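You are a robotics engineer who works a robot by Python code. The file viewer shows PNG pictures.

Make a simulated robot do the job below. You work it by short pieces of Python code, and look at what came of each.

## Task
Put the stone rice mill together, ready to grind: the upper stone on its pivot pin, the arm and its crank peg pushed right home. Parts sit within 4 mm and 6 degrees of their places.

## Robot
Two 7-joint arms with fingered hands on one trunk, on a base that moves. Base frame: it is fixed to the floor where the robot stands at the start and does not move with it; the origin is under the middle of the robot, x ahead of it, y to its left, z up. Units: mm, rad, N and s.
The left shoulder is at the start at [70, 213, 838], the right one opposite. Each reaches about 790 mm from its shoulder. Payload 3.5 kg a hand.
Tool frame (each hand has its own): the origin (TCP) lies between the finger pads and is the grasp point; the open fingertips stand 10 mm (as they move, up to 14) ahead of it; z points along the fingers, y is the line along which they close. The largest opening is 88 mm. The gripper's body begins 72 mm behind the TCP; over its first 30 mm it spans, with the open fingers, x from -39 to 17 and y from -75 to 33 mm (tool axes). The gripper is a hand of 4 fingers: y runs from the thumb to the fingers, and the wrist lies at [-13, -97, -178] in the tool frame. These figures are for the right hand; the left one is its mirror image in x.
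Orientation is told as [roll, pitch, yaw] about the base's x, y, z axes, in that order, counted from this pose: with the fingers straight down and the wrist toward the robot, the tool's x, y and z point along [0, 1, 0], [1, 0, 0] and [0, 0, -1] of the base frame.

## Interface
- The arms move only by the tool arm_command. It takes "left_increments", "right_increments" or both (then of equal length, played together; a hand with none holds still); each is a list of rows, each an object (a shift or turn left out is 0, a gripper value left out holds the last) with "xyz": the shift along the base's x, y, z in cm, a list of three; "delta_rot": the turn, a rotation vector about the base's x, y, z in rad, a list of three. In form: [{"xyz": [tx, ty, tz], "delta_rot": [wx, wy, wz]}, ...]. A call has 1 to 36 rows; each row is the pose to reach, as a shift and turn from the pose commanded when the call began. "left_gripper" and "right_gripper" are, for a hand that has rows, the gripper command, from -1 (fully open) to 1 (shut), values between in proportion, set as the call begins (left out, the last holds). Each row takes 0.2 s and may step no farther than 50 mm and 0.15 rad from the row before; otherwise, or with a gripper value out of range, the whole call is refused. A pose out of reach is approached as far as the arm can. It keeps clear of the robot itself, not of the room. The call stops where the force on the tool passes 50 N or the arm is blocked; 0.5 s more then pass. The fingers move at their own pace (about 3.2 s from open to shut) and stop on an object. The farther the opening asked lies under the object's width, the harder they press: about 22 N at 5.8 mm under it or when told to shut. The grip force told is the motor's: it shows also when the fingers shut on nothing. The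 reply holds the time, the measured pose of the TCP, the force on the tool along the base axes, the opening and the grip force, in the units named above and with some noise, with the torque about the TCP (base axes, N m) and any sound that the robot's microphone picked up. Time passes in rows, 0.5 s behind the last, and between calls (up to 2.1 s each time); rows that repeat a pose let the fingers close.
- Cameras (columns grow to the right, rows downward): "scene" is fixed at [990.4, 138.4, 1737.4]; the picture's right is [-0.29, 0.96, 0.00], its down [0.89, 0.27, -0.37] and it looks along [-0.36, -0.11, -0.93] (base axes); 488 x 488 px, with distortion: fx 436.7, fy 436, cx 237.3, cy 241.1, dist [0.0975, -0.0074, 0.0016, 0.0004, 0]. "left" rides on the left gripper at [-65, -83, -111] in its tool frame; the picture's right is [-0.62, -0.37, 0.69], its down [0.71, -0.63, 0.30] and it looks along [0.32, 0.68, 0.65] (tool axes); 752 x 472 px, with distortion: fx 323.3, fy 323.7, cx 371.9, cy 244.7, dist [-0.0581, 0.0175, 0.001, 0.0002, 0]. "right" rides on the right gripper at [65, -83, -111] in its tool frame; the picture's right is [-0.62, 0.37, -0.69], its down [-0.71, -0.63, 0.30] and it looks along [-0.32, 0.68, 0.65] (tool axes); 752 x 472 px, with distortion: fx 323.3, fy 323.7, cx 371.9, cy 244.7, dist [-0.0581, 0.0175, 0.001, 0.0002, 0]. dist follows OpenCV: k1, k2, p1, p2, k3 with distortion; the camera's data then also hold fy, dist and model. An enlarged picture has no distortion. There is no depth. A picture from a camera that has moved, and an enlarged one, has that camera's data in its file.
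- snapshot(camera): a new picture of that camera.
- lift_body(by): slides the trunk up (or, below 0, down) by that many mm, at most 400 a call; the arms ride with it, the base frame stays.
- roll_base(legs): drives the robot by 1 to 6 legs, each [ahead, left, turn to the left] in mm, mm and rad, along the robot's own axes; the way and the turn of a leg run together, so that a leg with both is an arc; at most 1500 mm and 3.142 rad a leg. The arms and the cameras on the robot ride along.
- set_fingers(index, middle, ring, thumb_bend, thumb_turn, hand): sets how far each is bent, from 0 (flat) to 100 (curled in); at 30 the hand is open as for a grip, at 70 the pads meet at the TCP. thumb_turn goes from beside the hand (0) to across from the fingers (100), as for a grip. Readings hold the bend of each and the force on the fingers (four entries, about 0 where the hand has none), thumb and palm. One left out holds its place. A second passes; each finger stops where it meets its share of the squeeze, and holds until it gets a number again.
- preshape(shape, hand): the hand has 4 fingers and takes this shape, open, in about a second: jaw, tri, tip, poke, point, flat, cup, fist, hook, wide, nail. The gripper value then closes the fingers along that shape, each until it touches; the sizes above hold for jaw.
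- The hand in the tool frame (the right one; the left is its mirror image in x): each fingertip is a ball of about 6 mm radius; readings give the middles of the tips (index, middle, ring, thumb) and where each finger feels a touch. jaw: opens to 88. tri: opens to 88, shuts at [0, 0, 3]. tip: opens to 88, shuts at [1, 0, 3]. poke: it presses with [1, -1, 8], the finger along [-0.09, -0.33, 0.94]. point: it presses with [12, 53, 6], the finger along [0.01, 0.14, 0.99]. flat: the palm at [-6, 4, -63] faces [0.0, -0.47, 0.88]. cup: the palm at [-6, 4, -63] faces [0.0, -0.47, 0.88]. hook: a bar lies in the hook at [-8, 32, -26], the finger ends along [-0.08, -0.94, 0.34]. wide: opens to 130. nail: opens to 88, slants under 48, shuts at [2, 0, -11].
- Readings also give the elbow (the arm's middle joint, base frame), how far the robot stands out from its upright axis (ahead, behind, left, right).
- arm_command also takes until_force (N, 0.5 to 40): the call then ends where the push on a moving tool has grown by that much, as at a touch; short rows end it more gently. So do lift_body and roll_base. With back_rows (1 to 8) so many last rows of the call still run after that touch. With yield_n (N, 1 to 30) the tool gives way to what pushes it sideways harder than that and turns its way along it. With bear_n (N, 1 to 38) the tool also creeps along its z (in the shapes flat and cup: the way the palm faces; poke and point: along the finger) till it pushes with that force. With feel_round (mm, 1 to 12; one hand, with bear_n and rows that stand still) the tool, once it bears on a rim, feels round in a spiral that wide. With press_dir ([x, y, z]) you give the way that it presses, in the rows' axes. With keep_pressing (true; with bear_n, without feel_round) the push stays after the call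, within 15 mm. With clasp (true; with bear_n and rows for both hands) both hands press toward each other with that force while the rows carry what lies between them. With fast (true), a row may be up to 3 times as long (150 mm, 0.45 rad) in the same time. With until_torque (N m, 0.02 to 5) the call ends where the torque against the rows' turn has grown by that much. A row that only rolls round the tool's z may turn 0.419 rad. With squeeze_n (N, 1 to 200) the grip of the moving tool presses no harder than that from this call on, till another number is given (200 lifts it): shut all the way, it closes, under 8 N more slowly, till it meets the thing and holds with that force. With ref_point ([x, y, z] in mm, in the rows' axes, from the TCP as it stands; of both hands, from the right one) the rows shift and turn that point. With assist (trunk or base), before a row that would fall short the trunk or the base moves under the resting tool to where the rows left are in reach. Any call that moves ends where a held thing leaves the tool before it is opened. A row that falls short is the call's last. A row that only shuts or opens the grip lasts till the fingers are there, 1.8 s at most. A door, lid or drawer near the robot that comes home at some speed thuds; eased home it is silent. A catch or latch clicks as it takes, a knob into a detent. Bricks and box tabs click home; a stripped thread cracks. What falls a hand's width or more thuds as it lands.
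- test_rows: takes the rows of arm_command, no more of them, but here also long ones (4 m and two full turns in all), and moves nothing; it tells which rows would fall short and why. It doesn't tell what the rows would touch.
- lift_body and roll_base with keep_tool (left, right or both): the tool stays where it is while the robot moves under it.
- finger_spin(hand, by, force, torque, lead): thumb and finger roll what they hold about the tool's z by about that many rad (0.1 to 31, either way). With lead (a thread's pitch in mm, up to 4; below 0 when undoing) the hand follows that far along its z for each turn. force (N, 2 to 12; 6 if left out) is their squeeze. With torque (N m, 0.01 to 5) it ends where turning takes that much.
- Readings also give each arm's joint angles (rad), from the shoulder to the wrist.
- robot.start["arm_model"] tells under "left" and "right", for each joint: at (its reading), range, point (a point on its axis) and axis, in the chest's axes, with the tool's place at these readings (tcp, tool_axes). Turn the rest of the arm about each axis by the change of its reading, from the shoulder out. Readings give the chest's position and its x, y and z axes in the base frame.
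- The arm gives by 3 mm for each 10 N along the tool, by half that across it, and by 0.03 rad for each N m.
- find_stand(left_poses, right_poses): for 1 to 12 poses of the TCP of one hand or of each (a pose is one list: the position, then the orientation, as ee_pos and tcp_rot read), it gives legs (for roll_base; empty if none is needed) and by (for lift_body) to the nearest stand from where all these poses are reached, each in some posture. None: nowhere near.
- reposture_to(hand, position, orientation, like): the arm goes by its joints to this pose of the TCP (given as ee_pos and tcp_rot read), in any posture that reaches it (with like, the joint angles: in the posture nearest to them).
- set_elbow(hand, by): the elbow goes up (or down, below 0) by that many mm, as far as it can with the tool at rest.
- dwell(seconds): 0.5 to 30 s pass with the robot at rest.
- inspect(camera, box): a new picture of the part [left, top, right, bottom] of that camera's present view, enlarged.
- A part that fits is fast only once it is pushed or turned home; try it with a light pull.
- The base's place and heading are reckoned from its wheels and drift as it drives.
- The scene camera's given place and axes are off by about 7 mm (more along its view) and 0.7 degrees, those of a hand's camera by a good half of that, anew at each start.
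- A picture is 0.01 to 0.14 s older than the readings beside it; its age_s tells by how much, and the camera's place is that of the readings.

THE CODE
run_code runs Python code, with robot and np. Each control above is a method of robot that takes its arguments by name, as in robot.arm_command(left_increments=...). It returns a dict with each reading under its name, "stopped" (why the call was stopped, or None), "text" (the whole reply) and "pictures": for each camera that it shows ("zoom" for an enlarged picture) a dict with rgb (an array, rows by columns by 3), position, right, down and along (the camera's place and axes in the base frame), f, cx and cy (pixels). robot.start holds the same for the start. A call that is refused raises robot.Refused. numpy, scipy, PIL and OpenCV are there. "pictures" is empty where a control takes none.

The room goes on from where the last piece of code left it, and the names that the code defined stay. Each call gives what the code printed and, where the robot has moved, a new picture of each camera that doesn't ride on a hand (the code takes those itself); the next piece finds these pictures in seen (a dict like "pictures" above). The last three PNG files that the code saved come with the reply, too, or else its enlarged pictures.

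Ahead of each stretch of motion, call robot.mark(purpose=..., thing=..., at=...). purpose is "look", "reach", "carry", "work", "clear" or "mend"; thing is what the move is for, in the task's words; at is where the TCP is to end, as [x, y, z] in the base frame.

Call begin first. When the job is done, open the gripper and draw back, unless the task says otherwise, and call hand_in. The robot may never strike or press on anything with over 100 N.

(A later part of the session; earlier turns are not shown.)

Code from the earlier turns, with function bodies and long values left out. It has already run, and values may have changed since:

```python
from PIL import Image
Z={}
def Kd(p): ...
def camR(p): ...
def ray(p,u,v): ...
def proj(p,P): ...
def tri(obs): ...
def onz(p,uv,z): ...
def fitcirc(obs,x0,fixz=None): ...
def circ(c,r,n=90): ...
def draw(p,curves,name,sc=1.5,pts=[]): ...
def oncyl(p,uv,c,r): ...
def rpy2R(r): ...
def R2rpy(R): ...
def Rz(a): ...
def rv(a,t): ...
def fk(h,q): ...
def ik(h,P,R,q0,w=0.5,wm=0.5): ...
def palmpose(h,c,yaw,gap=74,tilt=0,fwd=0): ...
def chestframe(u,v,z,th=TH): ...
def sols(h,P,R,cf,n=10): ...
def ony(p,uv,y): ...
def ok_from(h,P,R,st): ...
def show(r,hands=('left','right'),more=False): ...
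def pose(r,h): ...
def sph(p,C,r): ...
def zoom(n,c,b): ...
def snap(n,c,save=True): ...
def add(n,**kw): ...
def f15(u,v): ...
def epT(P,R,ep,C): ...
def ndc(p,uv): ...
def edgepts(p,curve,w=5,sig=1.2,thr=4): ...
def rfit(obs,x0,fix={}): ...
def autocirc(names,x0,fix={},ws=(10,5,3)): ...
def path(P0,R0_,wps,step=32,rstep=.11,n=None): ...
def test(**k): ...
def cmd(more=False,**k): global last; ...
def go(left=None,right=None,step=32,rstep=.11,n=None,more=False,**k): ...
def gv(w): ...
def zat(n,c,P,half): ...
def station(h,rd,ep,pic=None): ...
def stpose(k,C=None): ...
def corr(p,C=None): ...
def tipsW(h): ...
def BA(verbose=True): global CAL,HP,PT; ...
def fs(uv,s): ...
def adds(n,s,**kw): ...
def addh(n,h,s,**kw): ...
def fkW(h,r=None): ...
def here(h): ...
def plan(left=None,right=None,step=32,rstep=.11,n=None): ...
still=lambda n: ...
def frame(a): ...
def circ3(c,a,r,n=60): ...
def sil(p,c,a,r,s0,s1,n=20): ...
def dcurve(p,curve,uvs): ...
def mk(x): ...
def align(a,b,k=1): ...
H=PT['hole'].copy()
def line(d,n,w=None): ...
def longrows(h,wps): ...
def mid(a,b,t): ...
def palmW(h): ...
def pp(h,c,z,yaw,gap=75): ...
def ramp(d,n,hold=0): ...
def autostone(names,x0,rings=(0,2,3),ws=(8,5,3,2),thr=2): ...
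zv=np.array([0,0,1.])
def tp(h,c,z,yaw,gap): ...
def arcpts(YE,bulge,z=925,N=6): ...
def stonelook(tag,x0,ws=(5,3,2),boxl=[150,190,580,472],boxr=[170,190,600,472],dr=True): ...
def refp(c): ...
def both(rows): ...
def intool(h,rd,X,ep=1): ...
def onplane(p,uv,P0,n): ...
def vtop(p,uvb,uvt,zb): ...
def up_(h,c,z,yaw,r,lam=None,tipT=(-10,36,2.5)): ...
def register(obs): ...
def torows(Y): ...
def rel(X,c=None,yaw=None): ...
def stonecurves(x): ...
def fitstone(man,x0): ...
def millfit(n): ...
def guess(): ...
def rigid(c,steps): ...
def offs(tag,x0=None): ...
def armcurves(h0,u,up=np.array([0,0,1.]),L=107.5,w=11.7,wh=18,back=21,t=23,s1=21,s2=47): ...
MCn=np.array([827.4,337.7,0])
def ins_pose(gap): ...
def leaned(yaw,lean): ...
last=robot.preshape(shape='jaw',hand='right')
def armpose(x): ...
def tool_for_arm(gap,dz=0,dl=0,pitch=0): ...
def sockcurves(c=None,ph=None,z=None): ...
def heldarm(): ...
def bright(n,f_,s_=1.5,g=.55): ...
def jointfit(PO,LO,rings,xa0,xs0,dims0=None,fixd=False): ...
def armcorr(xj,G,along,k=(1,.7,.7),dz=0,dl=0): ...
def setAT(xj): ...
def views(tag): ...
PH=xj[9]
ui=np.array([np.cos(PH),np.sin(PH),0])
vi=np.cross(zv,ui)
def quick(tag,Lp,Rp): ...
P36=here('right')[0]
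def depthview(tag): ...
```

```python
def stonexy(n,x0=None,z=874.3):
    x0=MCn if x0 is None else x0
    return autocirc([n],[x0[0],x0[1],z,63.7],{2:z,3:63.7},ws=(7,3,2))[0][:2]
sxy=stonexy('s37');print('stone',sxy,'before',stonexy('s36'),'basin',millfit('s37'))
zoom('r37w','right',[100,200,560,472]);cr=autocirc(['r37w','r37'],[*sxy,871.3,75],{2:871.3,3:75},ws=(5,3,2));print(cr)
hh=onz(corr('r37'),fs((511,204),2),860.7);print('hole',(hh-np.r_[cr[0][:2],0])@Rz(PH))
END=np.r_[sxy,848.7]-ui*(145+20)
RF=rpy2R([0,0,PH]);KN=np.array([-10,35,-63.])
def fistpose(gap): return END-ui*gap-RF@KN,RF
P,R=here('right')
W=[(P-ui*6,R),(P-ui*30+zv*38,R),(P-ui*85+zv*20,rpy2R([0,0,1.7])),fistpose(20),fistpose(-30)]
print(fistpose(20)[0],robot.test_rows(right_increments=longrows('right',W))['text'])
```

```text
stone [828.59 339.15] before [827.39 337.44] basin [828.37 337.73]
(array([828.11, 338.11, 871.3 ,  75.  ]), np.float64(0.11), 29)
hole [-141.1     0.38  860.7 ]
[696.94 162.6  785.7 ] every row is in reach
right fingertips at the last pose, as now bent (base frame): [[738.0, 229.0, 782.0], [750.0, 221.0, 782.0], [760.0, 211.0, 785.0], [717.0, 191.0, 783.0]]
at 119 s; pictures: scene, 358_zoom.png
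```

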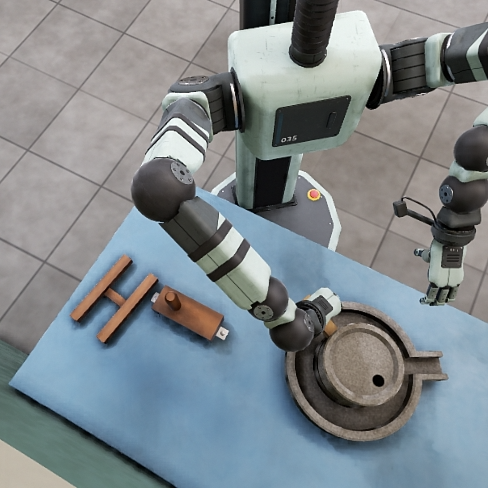

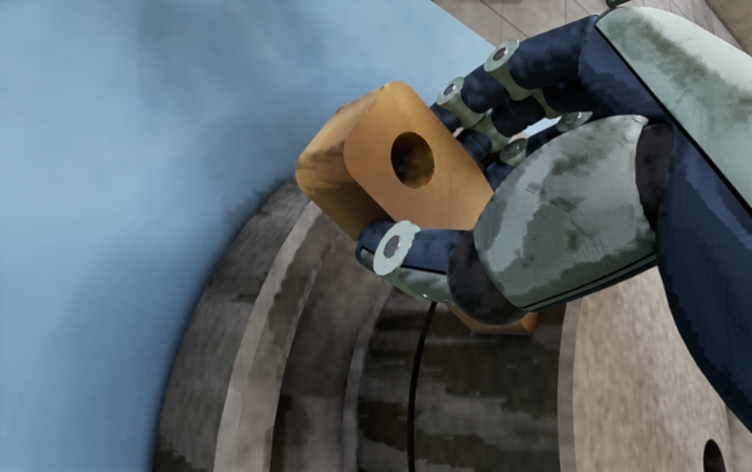

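```python
P37=here('right')[0]
cmd(right_increments=ramp(-ui*12,4,2),more=True)
print('moved',(here('right')[0]-P37)@Rz(PH),'F',np.array(last['right_mean force'])@Rz(PH))
def findhole(n,guess,z=860.7): return autocirc([n],[guess[0],guess[1],z,8.1],{2:z,3:8.1},ws=(14,6,3))
def armdepth(tag,g):
    zoom('r'+tag,'right',[220,210,560,472]);zat('s'+tag,'scene',MCn-ui*60+zv*860,60);zoom('l'+tag,'left',[530,0,752,140])
    sxy=stonexy('s'+tag);cr=autocirc(['r'+tag],[*sxy,871.3,75],{2:871.3,3:75},ws=(8,3,2));hh=findhole('r'+tag,g)
    print('stone',sxy,cr[0][:2],'hole',hh,(hh[0][:3]-cr[0][:3])@Rz(PH))
    draw(corr('r'+tag),armcurves(hh[0][:3],ui,w=12,t=24)+[circ(cr[0][:3],75)],'b.png',1.5)
armdepth('38',hh-ui*2)
```

```text
t 119.9 stopped: None base [312.9, 58.2, 0.488] chest [316.0, 64.6, 1035.3]
right [753.5, 226.4, 852.9] [-0.025, 0.001, 2.556] F [-0.3, 0.1, -0.9] T [0.0, 0.0, 0.01] w 26.1 g 21.8 q [2.194, 0.354, 0.67, 1.606, 0.164, -0.939, -1.951] elb [730.4, -53.8, 1183.3]
    jaw bend [57.0, 57.0, 59.0, 55.0, 100.0] ff [11.5, 7.8, 3.1, 0.0, 22.4, 0.0] tips [[5.0, 19.6, 3.1], [-9.9, 21.2, 3.1], [-23.6, 18.3, -0.3], [0.1, -22.4, 1.6]]
extra {'left_mean force': [-0.02, -0.16, -0.45], 'right_mean force': [-0.12, -0.16, -0.52], 'right_touch': [[3.9, 16.7, 3.1], [-10.0, 15.9, 3.3], [-21.8, 14.8, 0.1], [0.1, -19.2, 1.6]], "right joints allow a turn about the tool's z of": [3.142, -1.396]}
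moved [-4.99 -0.56 -1.78] F [-0.2   0.01 -0.52]
stone [828.6  339.13] [829.23 336.75] hole (array([748.05, 217.03, 860.7 ,   8.1 ]), np.float64(0.08), 119) [-144.64    0.08  -10.6 ]
at 120 s; pictures: scene, b.png
```

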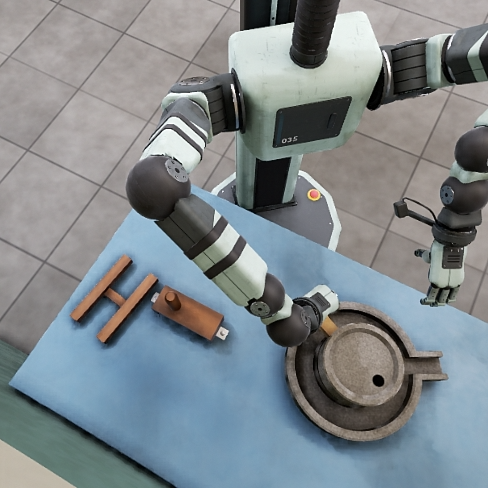

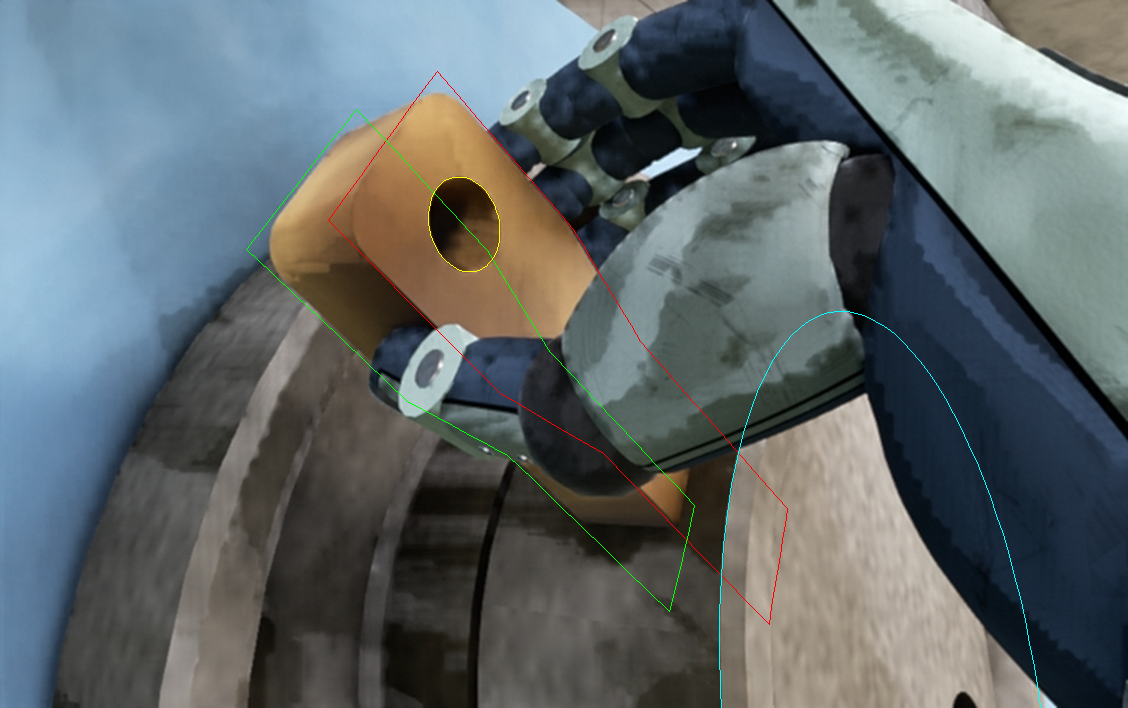

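```python
MCn=np.array([828.6,339.1,0]);END=MCn+zv*848.5-ui*164.8
robot.mark(purpose='reach',thing='arm',at=fistpose(0)[0].round().tolist())
P,R=here('right')
kw=plan(right=[(P-ui*25+zv*8,R),(P-ui*70+zv*20,rpy2R([0,0,2.2])),(fistpose(32)[0]+zv*75,RF)],step=18,rstep=.12)
kw['right_increments']=still(2)+kw['right_increments']
cmd(**kw,right_gripper=gv(54))
last=robot.preshape(shape='fist',hand='right')
go(right=[(fistpose(26)[0]+zv*25,RF),fistpose(12)],step=16,more=True)
zoom('l39','left',[500,0,752,160]);snap('right39','right');zat('s39','scene',END,50)
hh=MCn-ui*144.7+zv*860.5
P,R=here('right')
draw(corr('l39'),armcurves(hh,ui,w=12,t=24),'a.png',1.5,pts=[P+R@KN]);draw(corr('s39'),armcurves(hh,ui,w=12,t=24),'c.png',1.5,pts=[P+R@KN])
```

```text
t 125.3 stopped: None base [312.9, 58.1, 0.488] chest [315.8, 63.0, 1036.2]
right [692.3, 153.3, 862.1] [0.006, 0.004, 1.023] F [-0.4, 0.3, 0.2] T [0.01, 0.01, -0.03] w 54.8 g 0.0 q [2.482, 0.607, 0.841, 2.515, 0.7, 0.278, -0.354] elb [698.1, -148.1, 1225.6]
extra {"right joints allow a turn about the tool's z of": [0.0, -2.967]}
t 128.8 stopped: None base [312.8, 58.1, 0.488] chest [315.9, 63.3, 1036.1]
right [704.5, 169.0, 784.3] [0.002, 0.003, 0.972] F [-0.9, 0.4, 0.2] T [-0.02, -0.02, 0.02] w 80.4 g 0.0 q [2.175, 0.511, 0.789, 2.412, 0.651, 0.559, -0.414] elb [740.2, -95.7, 1170.6]
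    fist bend [100.0, 100.0, 100.0, 87.0, 84.0] ff [0.0, 0.0, 0.0, 0.0, 0.0, 0.0] tips [[5.1, -3.6, -48.0], [-8.1, -5.9, -48.4], [-22.0, -7.8, -53.5], [16.8, 15.5, -16.7]]
extra {"right joints allow a turn about the tool's z of": [1.92, -2.967]}
at 129 s; pictures: scene, right39.png, a.png, c.png
```

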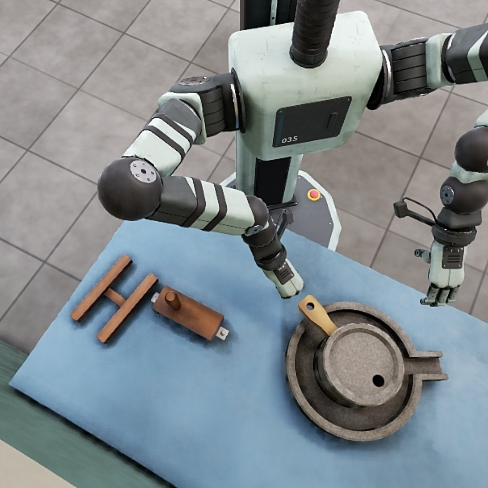

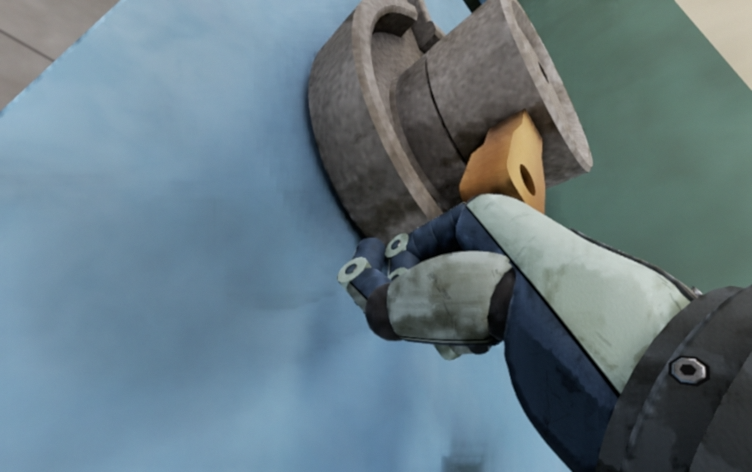

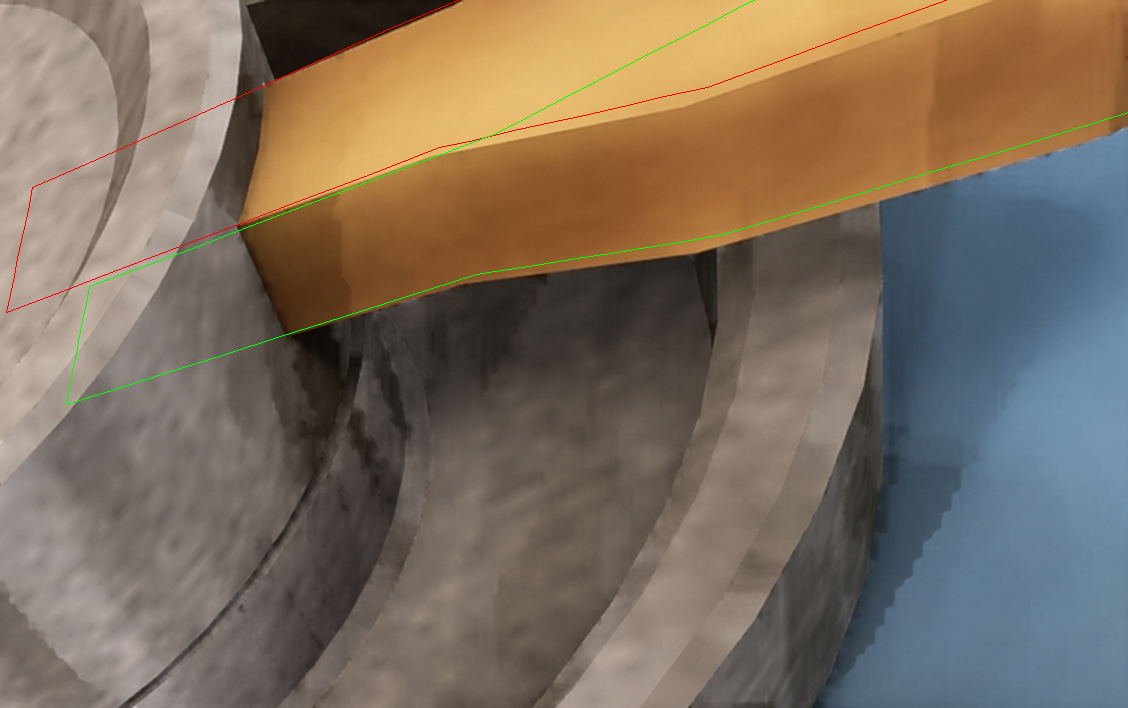

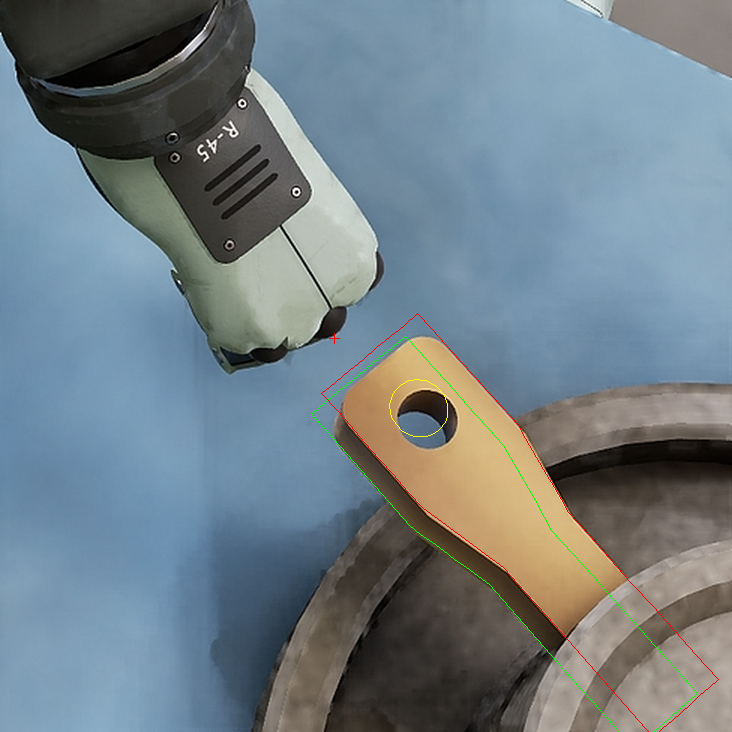

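```python
zat('s39w','scene',MCn-ui*60+zv*860,60)
def scenehole(n,g):
    sxy=stonexy(n);hh=findhole(n,g,860.2);d=hh[0][:2]-sxy;print(n,'stone',sxy,'hole',hh,'radius',np.linalg.norm(d).round(2),'dir',np.degrees(np.arctan2(-d[1],-d[0])).round(2),'basin',millfit(n));return hh[0][:3],sxy
h39,_=scenehole('s39w',MCn-ui*141)
zoom('l39b','left',[530,0,752,140])
im=np.vstack([Z[n]['rgb'][60:300] for n in('l37','l38','l39b')]);Image.fromarray((255*(im/255.)**.6).astype(np.uint8)).resize((1128,1080),Image.LANCZOS).save('a.png')
print(tri([(corr('right39'),(528,180)),(corr('s39'),fs((427.5,419.5),1.5))]))
```

```text
s39w stone [828.62 339.2 ] hole (array([749.65, 222.14, 860.2 ,   8.1 ]), np.float64(0.12), 122) radius 141.21 dir 55.99 basin [828.3  337.64]
(array([749.42, 222.4 , 858.88]), array([0.03, 0.03]))
at 129 s; pictures: a.png
```

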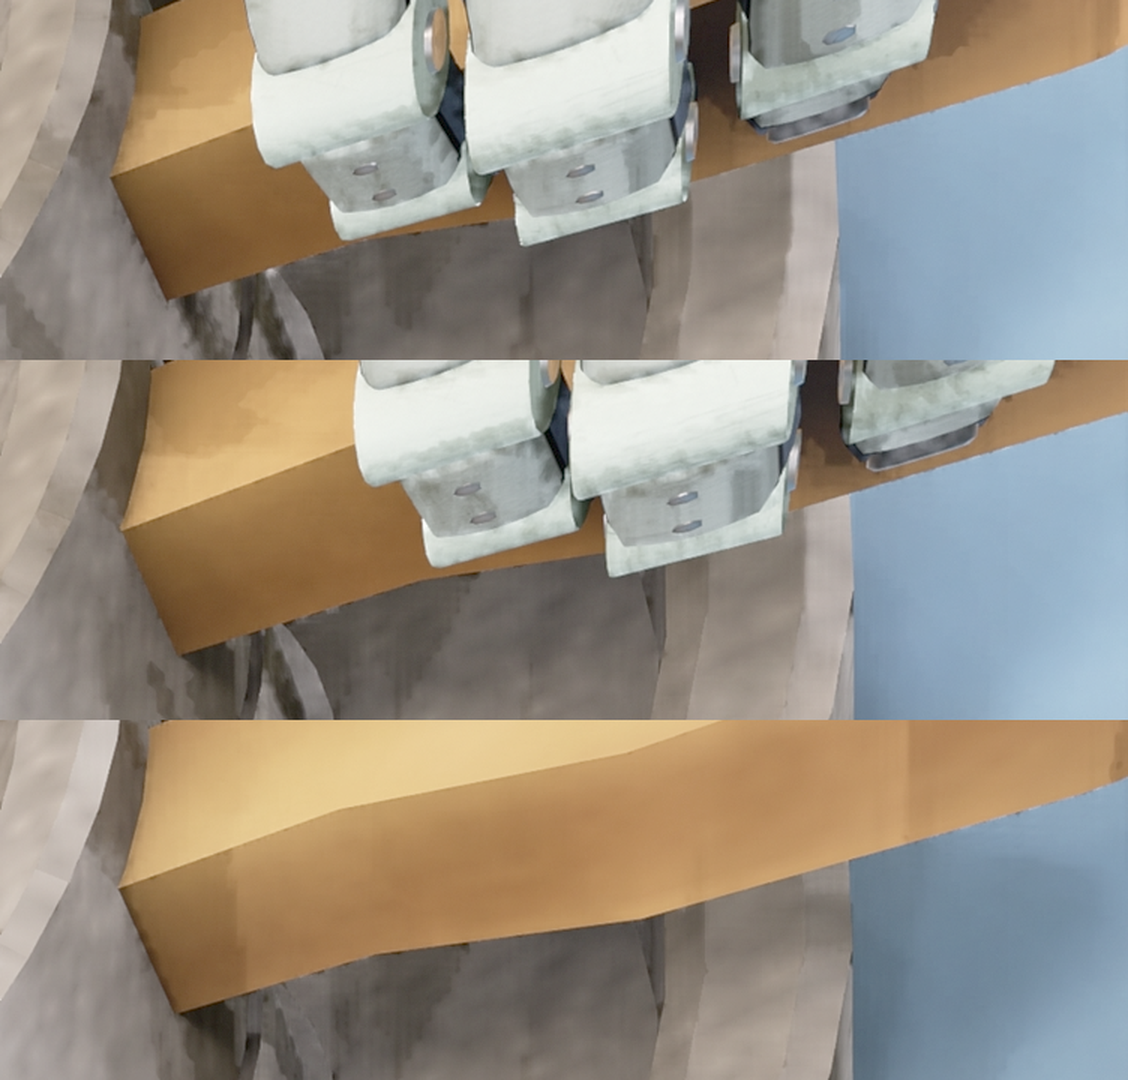

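```python
P39=here('right')[0]
robot.mark(purpose='work',thing='arm',at=(P39+ui*21).round().tolist())
cmd(right_increments=torows([np.r_[ui*d,0,0,0] for d in(5,10,14,17,20,23,26,29,32,35,38,41,44)]),until_force=30,more=True)
print('moved',(here('right')[0]-P39)@Rz(PH),'F',np.array(last['right_wrist_force'])@Rz(PH))
zat('s40','scene',MCn-ui*60+zv*860,60);h40,s40=scenehole('s40',MCn-ui*138.5);zoom('l40','left',[530,0,752,140]);snap('right40','right')
draw(corr('s40'),armcurves(h40,ui,w=12,t=24),'c.png',1.5);draw(corr('l40'),[],'a.png',1.5)
```

```text
t 131.3 stopped: stopped in row 10 (right hand): the force on the tool changed by as much as was asked; the commanded pose now lies on the row's line, as far along as the tool got base [313.1, 58.5, 0.49] chest [315.4, 62.2, 1035.4]
right [715.2, 185.4, 783.4] [0.002, -0.055, 0.969] F [-5.1, -7.1, 0.1] T [0.5, -0.4, -0.05] w 80.4 g 0.1 q [2.138, 0.494, 0.787, 2.365, 0.606, 0.611, -0.452] elb [743.4, -92.5, 1161.7]
    fist bend [100.0, 100.0, 100.0, 87.0, 84.0] ff [0.0, 8.9, 0.0, 0.0, 0.1, 0.0] tips [[5.1, -3.6, -48.0], [-8.0, -5.2, -48.2], [-22.0, -7.8, -53.5], [16.8, 15.5, -16.7]]
extra {'right_touch': [None, [-8.2, 34.2, -65.7], None, None], "right joints allow a turn about the tool's z of": [1.745, -2.967], 'stopped in row 10 (right hand)': "the force on the tool changed by as much as was asked; the commanded pose now lies on the row's line, as far along as the tool got"}
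moved [18.87  1.27 -1.94] F [-8.74  0.24  0.1 ]
s40 stone [828.96 339.21] hole (array([750.03, 222.22, 860.2 ,   8.1 ]), np.float64(0.12), 122) radius 141.14 dir 55.99 basin [828.31 337.64]
at 131 s; pictures: scene, right40.png, c.png, a.png
```

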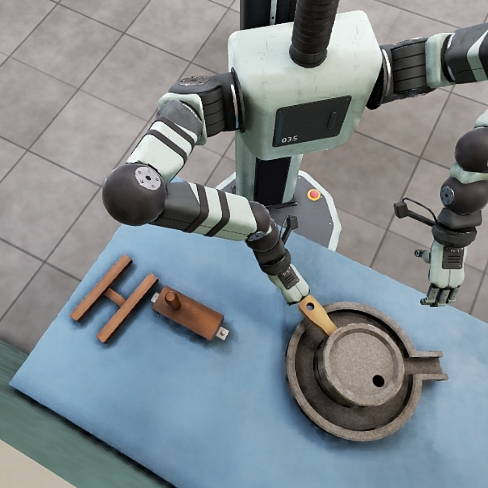

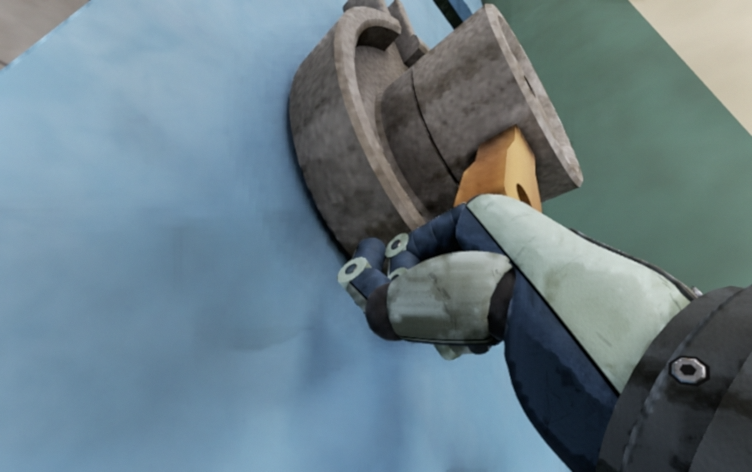

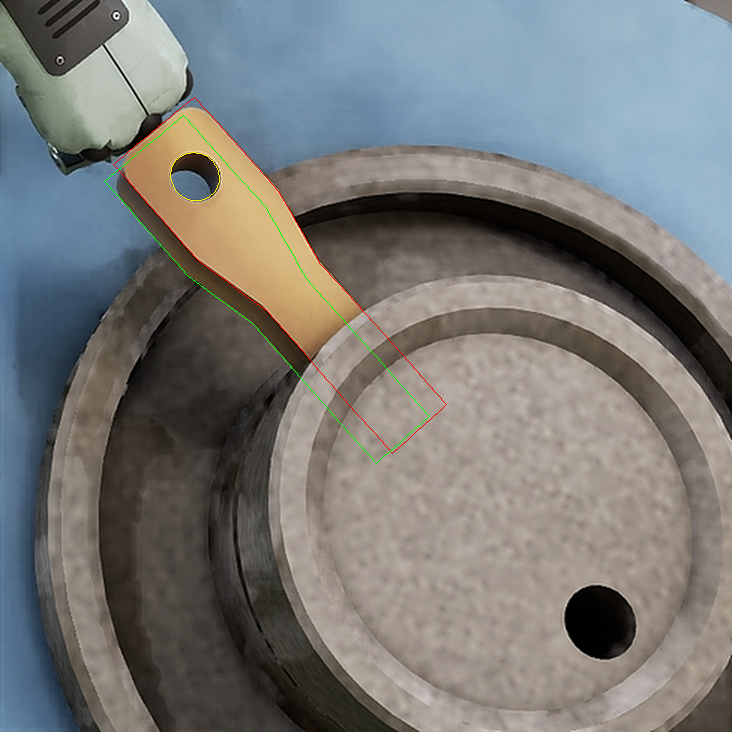

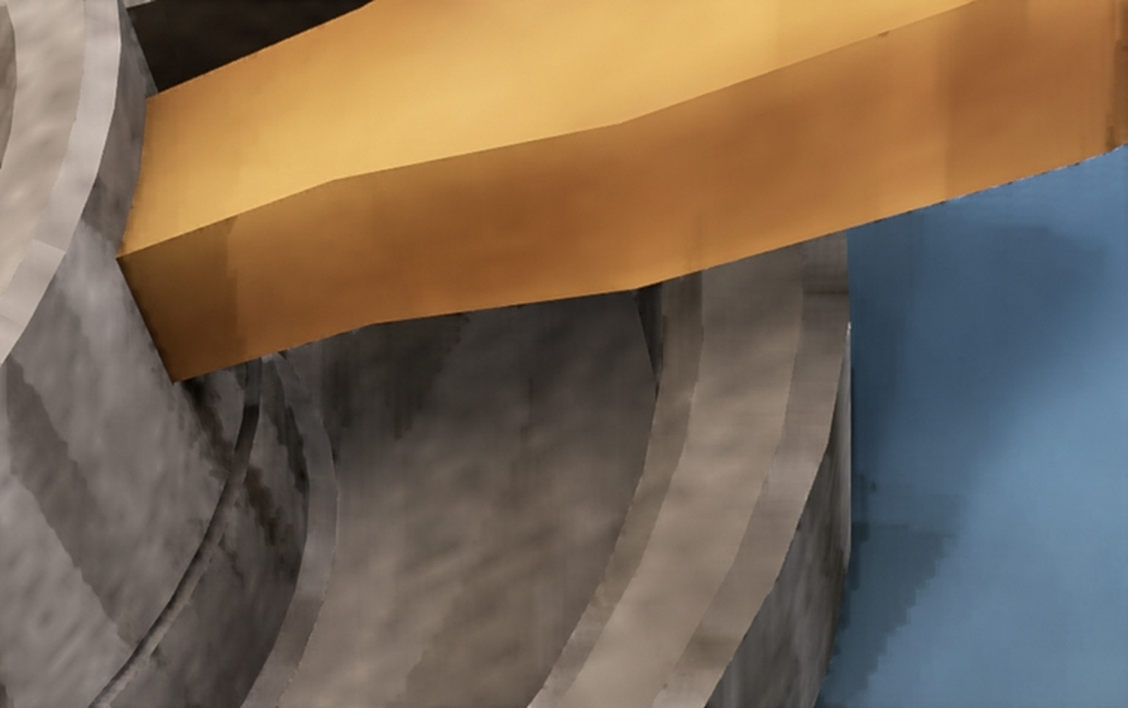

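```python
cmd(right_increments=still(7),bear_n=33,press_dir=ui.tolist(),more=True)
print('F',np.array(last['right_wrist_force'])@Rz(PH))
zat('s41','scene',MCn-ui*60+zv*860,60);h41,s41=scenehole('s41',MCn-ui*140.5)
zat('s41p','scene',[812,-56,820],41)
pg=PT['peg_top'];cs=[circ(pg,9.5),circ(pg-[0,0,8],13),circ([*pg[:2],795],13),circ([*pg[:2],781],12)]
draw(corr('s41p'),cs,'a.png',1.5);draw(corr('l2_hold'),cs,'b.png',1.5);draw(bright('l_pegs','',g=.4),cs,'c.png',1.5)
```

```text
t 132.9 stopped: None base [312.8, 58.0, 0.488] chest [311.5, 57.0, 1036.0]
right [716.0, 189.4, 783.6] [0.001, -0.082, 0.964] F [-17.7, -27.0, 3.8] T [1.88, -1.29, -0.26] w 80.4 g 0.1 q [2.122, 0.49, 0.785, 2.354, 0.586, 0.641, -0.468] elb [743.5, -86.2, 1159.2]
    fist bend [100.0, 100.0, 100.0, 87.0, 84.0] ff [0.0, 32.1, 0.0, 0.1, 0.0, 0.0] tips [[5.1, -3.6, -48.0], [-8.0, -5.2, -48.2], [-22.0, -7.8, -53.5], [16.8, 15.5, -16.7]]
extra {'left_mean force': [0.02, 0.02, -0.06], 'right_mean force': [-14.64, -21.81, 2.99], 'right_touch': [None, [-8.4, 33.8, -65.3], None, None], "right joints allow a turn about the tool's z of": [1.571, -2.967]}
F [-32.28  -0.48   3.8 ]
s41 stone [829.01 339.25] hole (array([749.71, 222.69, 860.2 ,   8.1 ]), np.float64(0.13), 122) radius 140.98 dir 55.77 basin [828.31 337.65]
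at 133 s; pictures: scene, a.png, b.png, c.png
```

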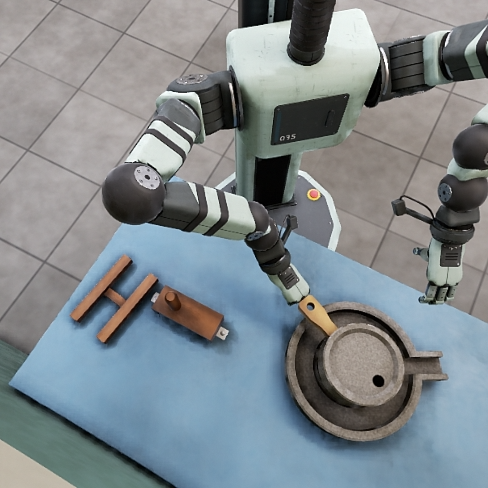

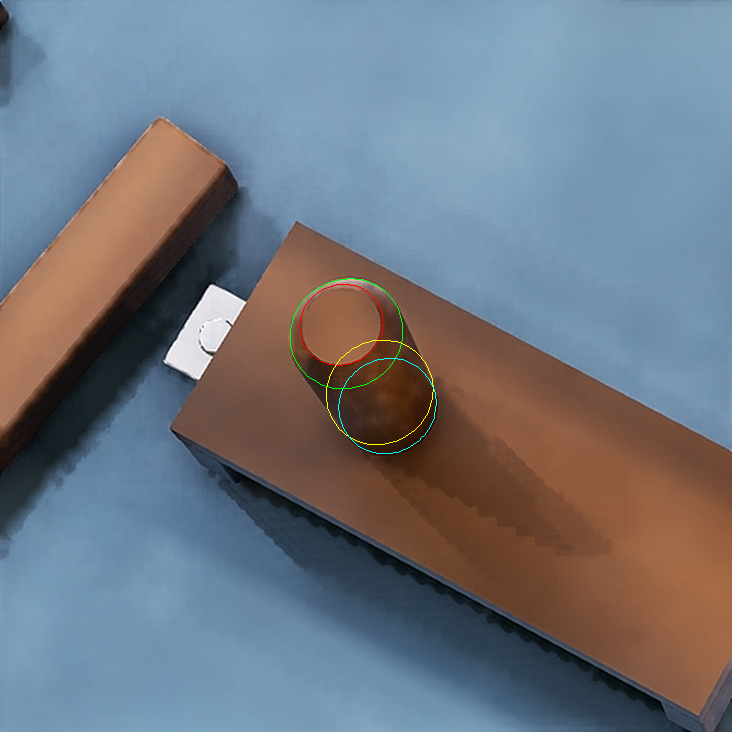

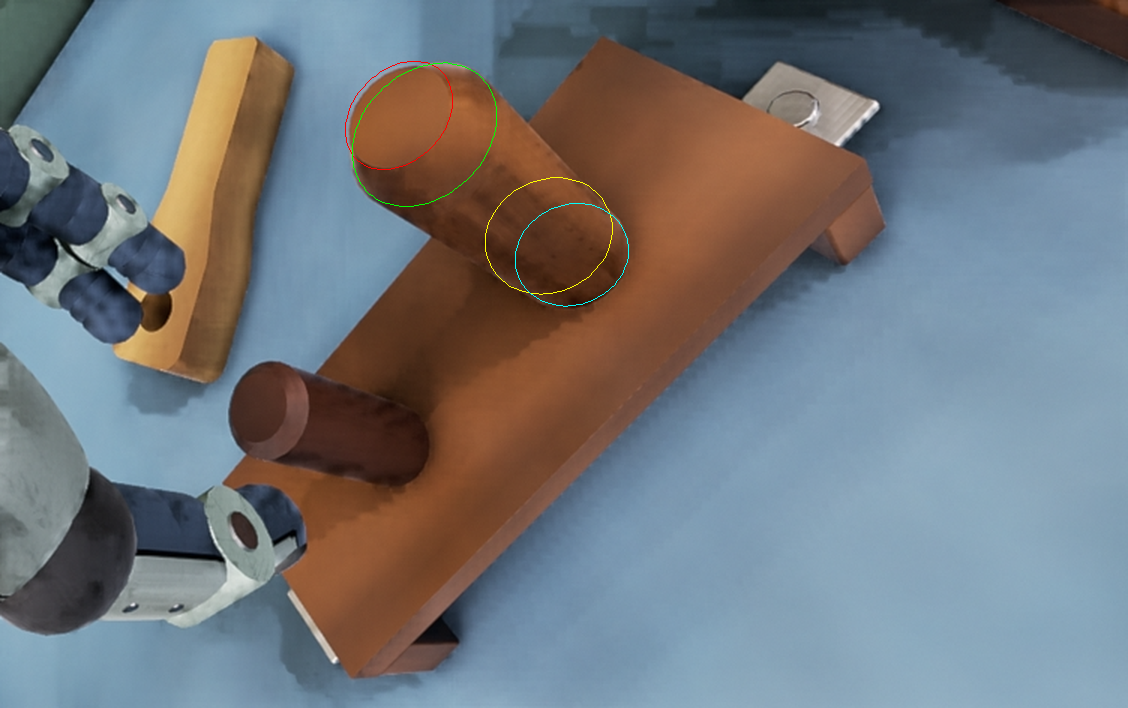

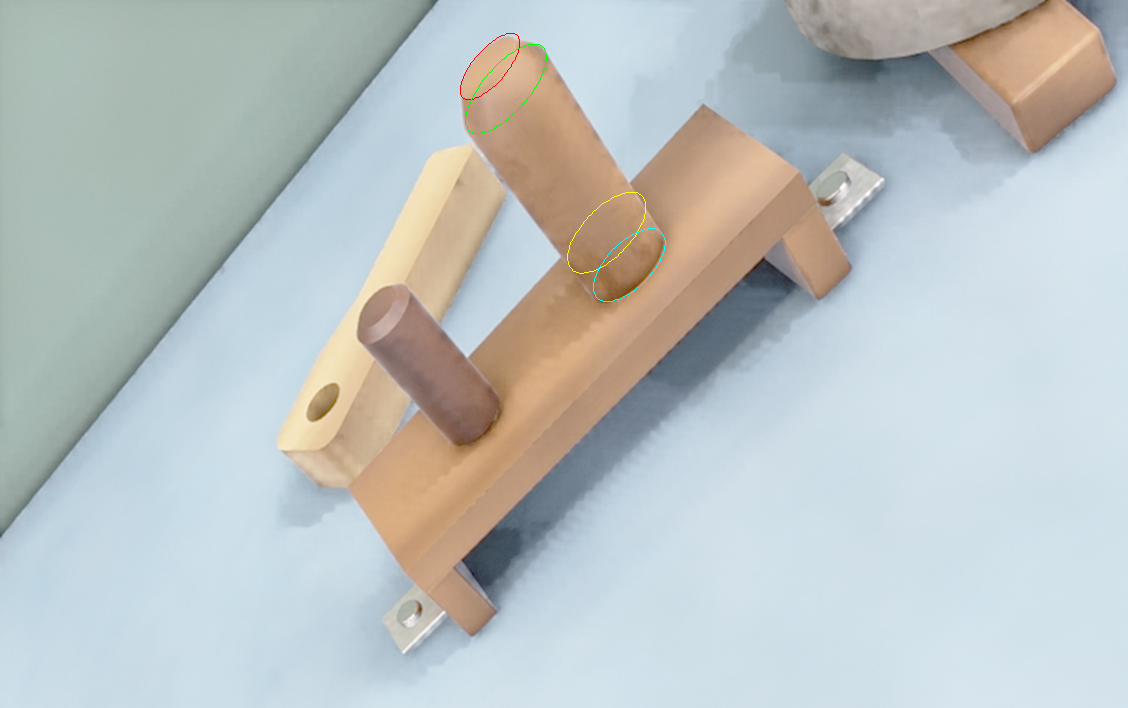

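```python
MCn=np.array([829.0,339.2,0])
RG_=rpy2R([0,0,.45]);PG=np.array([pg[0],pg[1],843.]);P,R=here('right')
RH=rpy2R([0,0,.95]);AHo=np.array([749.8,222.5,859.3])
W=[(P-ui*32+zv*4,R),(np.array([715,110,865.]),rpy2R([0,0,.85])),(np.array([790,-20,900.]),rpy2R([0,0,.52])),(PG+zv*45,RG_)]
print(robot.test_rows(right_increments=longrows('right',W+[(PG,RG_),(PG+zv*60,RG_),(np.array([790,100,965.]),rpy2R([0,0,.7])),(AHo+zv*100,RH),(AHo+zv*55,RH)]))['text'])
```

```text
every row is in reach
right fingertips at the last pose, as now bent (base frame): [[755.0, 231.0, 962.0], [764.0, 222.0, 962.0], [774.0, 213.0, 967.0], [755.0, 252.0, 930.0]]
at 133 s; pictures: scene
```

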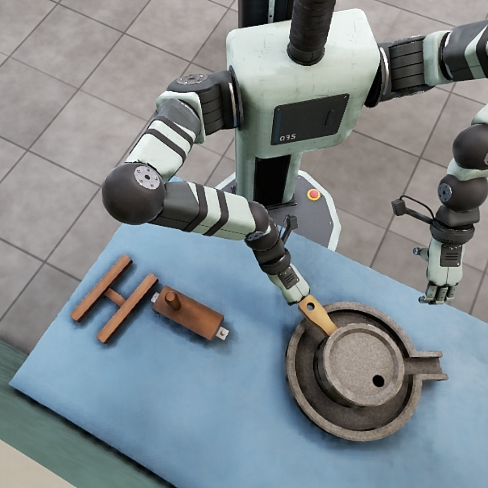

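```python
robot.mark(purpose='clear',thing='arm',at=(P-ui*22+zv*14).round().tolist())
cmd(right_increments=torows([np.r_[-ui*d+zv*z-vi*l,0,0,0] for d,z,l in[(8,0,0),(18,0,0),(27,3,3),(32,14,12)]]))
robot.mark(purpose='reach',thing='crank peg',at=PG.round().tolist())
go(right=[(np.array([745,85,860.]),rpy2R([0,0,.75])),(PG+zv*50,RG_)],step=24)
last=robot.preshape(shape='tri',hand='right');show(last,['right'],True)
zoom('r42','right',[170,200,470,420]);p=corr('r42')
draw(p,cs+[sph(p,t,6) for t in tipsW('right')],'a.png',1.5)
zat('s42','scene',MCn-ui*60+zv*860,60);h42,s42=scenehole('s42',MCn-ui*141)
```

```text
t 134.2 stopped: None base [312.9, 58.2, 0.488] chest [317.1, 62.8, 1035.4]
right [714.6, 165.7, 795.6] [0.002, -0.028, 0.969] F [0.2, 0.2, -0.3] T [0.02, 0.01, -0.01] w 80.4 g 0.2 q [2.218, 0.567, 0.764, 2.424, 0.621, 0.55, -0.468] elb [735.5, -112.4, 1175.4]
extra {"right joints allow a turn about the tool's z of": [3.84, -2.967]}
t 135.8 stopped: None base [312.9, 58.1, 0.488] chest [317.0, 63.2, 1035.8]
right [741.9, 102.2, 850.9] [0.004, -0.002, 0.793] F [0.3, 0.1, 0.0] T [-0.03, -0.02, 0.01] w 80.4 g 0.1 q [2.426, 0.84, 0.829, 2.515, 0.894, 0.337, -0.351] elb [707.7, -201.1, 1181.9]
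extra {'right hand out of reach, approached as far as the arm can': 'row 6 (row 6: joint 4 at its end (1 is at the shoulder); short by 23.0 mm and 0.052 rad)', "right joints allow a turn about the tool's z of": [0.0, -3.142]}
t 136.7 stopped: None base [312.9, 58.1, 0.488] chest [317.0, 62.7, 1035.8]
right [741.9, 102.0, 851.4] [0.004, -0.003, 0.793] F [-0.2, -0.3, -0.7] T [0.01, 0.02, 0.02] w 80.4 g 0.1 q [2.428, 0.84, 0.829, 2.515, 0.894, 0.335, -0.351] elb [707.7, -201.1, 1181.9]
    tri bend [33.0, 36.0, 95.0, 32.0, 96.0] ff [0.0, 0.0, 0.0, 0.0, 0.1, 0.0] tips [[6.9, 45.8, 2.7], [-7.2, 43.3, 4.6], [-20.7, -7.1, -47.8], [1.2, -46.4, 2.2]]
s42 stone [829.   339.19] hole (array([749.86, 222.28, 860.2 ,   8.1 ]), np.float64(0.13), 122) radius 141.18 dir 55.9 basin [828.34 337.66]
at 137 s; pictures: scene, a.png
```

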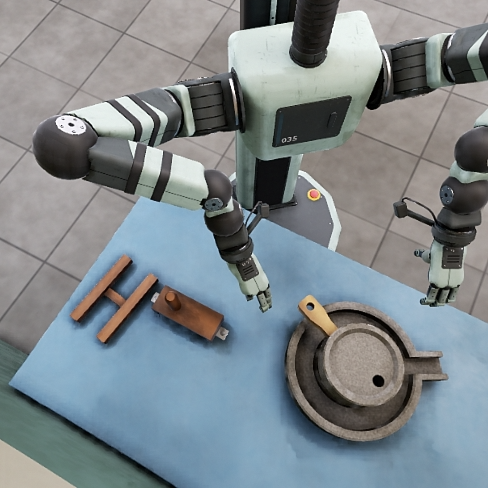

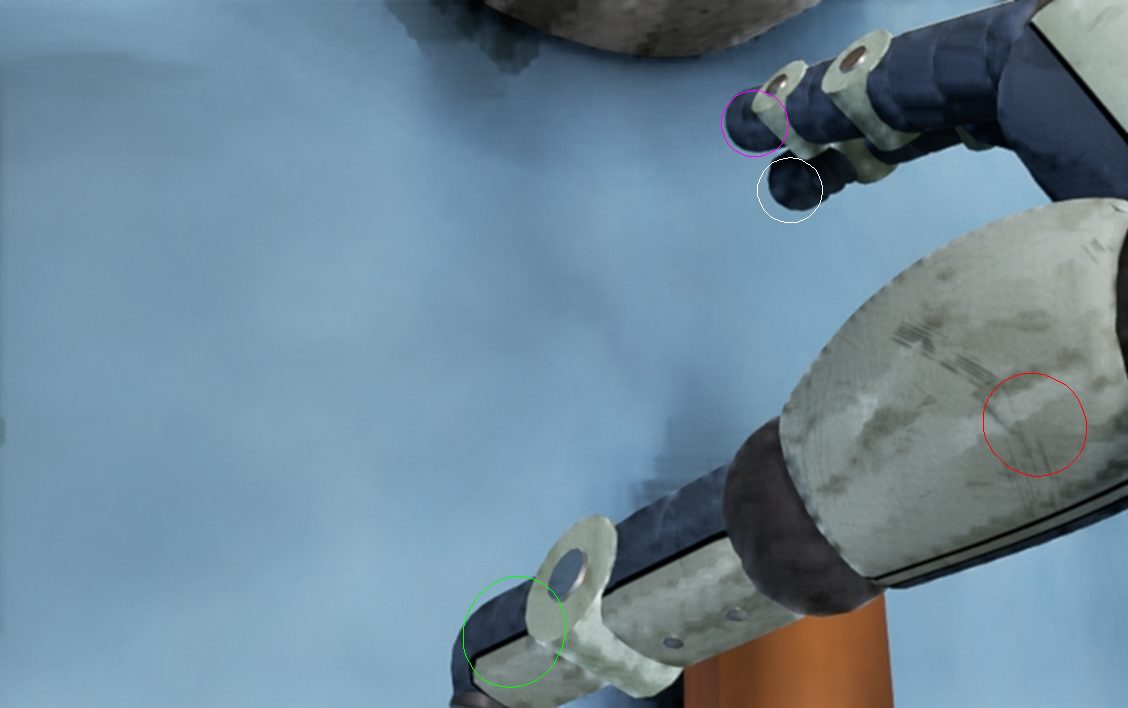

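```python
import inspect as _i
print(here('right'))
print(last['text'])
```

```text
(array([739.49, 103.2 , 850.76]), array([[-0.71,  0.7 , -0.  ],
       [ 0.7 ,  0.71,  0.  ],
       [ 0.  ,  0.  , -1.  ]]))
time_s: 136.7
left_ee_pos: [656.8, 408.6, 914.9]
left_tcp_rot: [0.0, 0.001, 0.298]
left_wrist_force: [-0.2, 0.3, 0.2]
left_torque: [0.04, 0.05, -0.04]
left_gripper_width: 79.9
left_grasp_force: 0.0
left_shape: fingers
left_bend: [42.0, 43.0, 47.0, 19.0, 97.0]
left_finger forces: [0.0, 0.0, 0.0, 0.0, 0.0, 0.0]
left_fingertips: [[-4.9, 38.6, 1.9], [9.4, 35.3, 5.2], [24.8, 31.4, 0.4], [-0.9, -57.2, -1.7]]
left_joint angles: [2.546, 0.616, 0.824, 2.218, 0.857, 0.077, -0.262]
left_elbow: [341.6, 492.5, 1234.7]
right_ee_pos: [741.9, 102.0, 851.4]
right_tcp_rot: [0.004, -0.003, 0.793]
right_wrist_force: [-0.2, -0.3, -0.7]
right_torque: [0.01, 0.02, 0.02]
right_gripper_width: 80.4
right_grasp_force: 0.1
right_shape: tri
right_bend: [33.0, 36.0, 95.0, 32.0, 96.0]
right_finger forces: [0.0, 0.0, 0.0, 0.0, 0.1, 0.0]
right_fingertips: [[6.9, 45.8, 2.7], [-7.2, 43.3, 4.6], [-20.7, -7.1, -47.8], [1.2, -46.4, 2.2]]
right_joint angles: [2.428, 0.84, 0.829, 2.515, 0.894, 0.335, -0.351]
right_elbow: [707.7, -201.1, 1181.9]
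trunk travel left (down, up): [-599.0, 241.0]
robot x, y, heading: [312.9, 58.1, 0.488]
stands out: [527.0, 265.0, 440.0, 493.0]
chest position: [317.0, 62.7, 1035.8]
chest axes: [[0.8828, 0.4698, -0.0026], [-0.4698, 0.8828, 0.0002], [0.0024, 0.001, 1.0]]
at 137 s; pictures: none, as the robot has not moved
```

```python
print(PG, pg)
wps=[(np.array([815,60,895.]),rpy2R([0,0,.65])),(np.array([822,-25,900.]),rpy2R([0,0,.48])),(PG+zv*47,RG_)]
print(robot.test_rows(**plan(right=wps))['text'])
wps2=[(np.array([800,40,893.]),rpy2R([0,0,.6])),(PG+zv*47,RG_)]
print(robot.test_rows(**plan(right=wps2))['text'])
print(robot.test_rows(**plan(right=wps2+[(PG,RG_)]))['text'])
snap('s0','scene'); snap('r0','right')
```

```text
[811.8  -55.79 843.  ] [811.8  -55.79 859.2 ]
every row is in reach
right fingertips at the last pose, as now bent (base frame): [[854.0, -30.0, 889.0], [859.0, -43.0, 888.0], [818.0, -78.0, 939.0], [770.0, -78.0, 890.0]]
every row is in reach
right fingertips at the last pose, as now bent (base frame): [[854.0, -30.0, 889.0], [859.0, -43.0, 888.0], [818.0, -78.0, 939.0], [770.0, -78.0, 890.0]]
every row is in reach
right fingertips at the last pose, as now bent (base frame): [[854.0, -30.0, 842.0], [859.0, -43.0, 841.0], [818.0, -78.0, 892.0], [770.0, -78.0, 843.0]]
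at 137 s; pictures: scene, s0.png, r0.png
```

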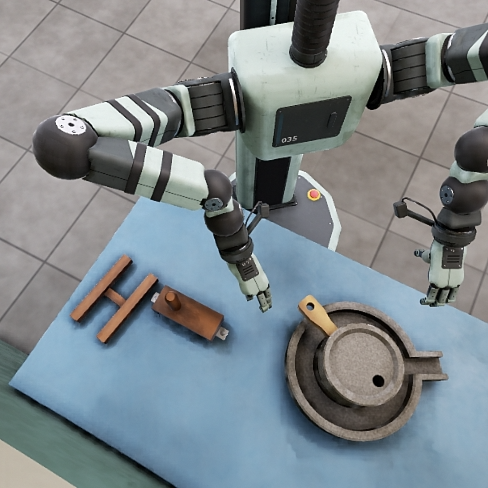

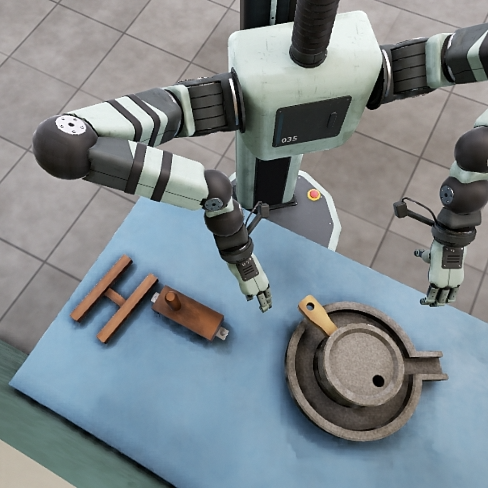

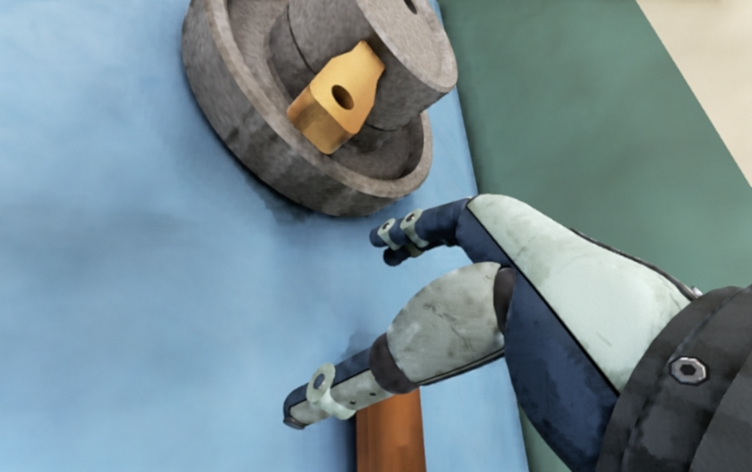

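```python
robot.mark(purpose='reach',thing='crank peg',at=[float(v) for v in PG])
go(right=wps2,right_gripper=gv(46),more=True)
p=snap('r1','right',False)
print(here('right'))
print(type(cs), len(cs), [np.array(c).shape for c in cs])
z=zoom('r2','right',[120,180,500,420])
draw(corr('r2'),cs,'r2.png',2)
```

```text
t 138.9 stopped: None base [312.9, 58.2, 0.488] chest [316.2, 62.5, 1034.4]
right [813.8, -55.8, 892.4] [-0.001, 0.002, 0.455] F [-0.7, 0.1, 0.3] T [0.0, 0.02, 0.0] w 45.7 g 0.0 q [2.791, 1.504, 0.815, 2.419, 1.438, 0.127, -0.651] elb [640.2, -339.4, 1065.5]
    tri bend [49.0, 49.0, 95.0, 49.0, 100.0] ff [0.1, 0.1, 0.0, 0.1, 0.0, 0.0] tips [[6.1, 29.2, 2.4], [-7.2, 28.4, 3.2], [-20.8, -6.5, -47.3], [0.3, -29.3, 3.3]]
extra {"right joints allow a turn about the tool's z of": [4.014, -3.316]}
(array([811.67, -54.88, 892.2 ]), array([[-0.44,  0.9 , -0.  ],
       [ 0.9 ,  0.44, -0.  ],
       [-0.  , -0.  , -1.  ]]))
<class 'list'> 4 [(90, 3), (90, 3), (90, 3), (90, 3)]
at 139 s; pictures: scene, r2.png
```

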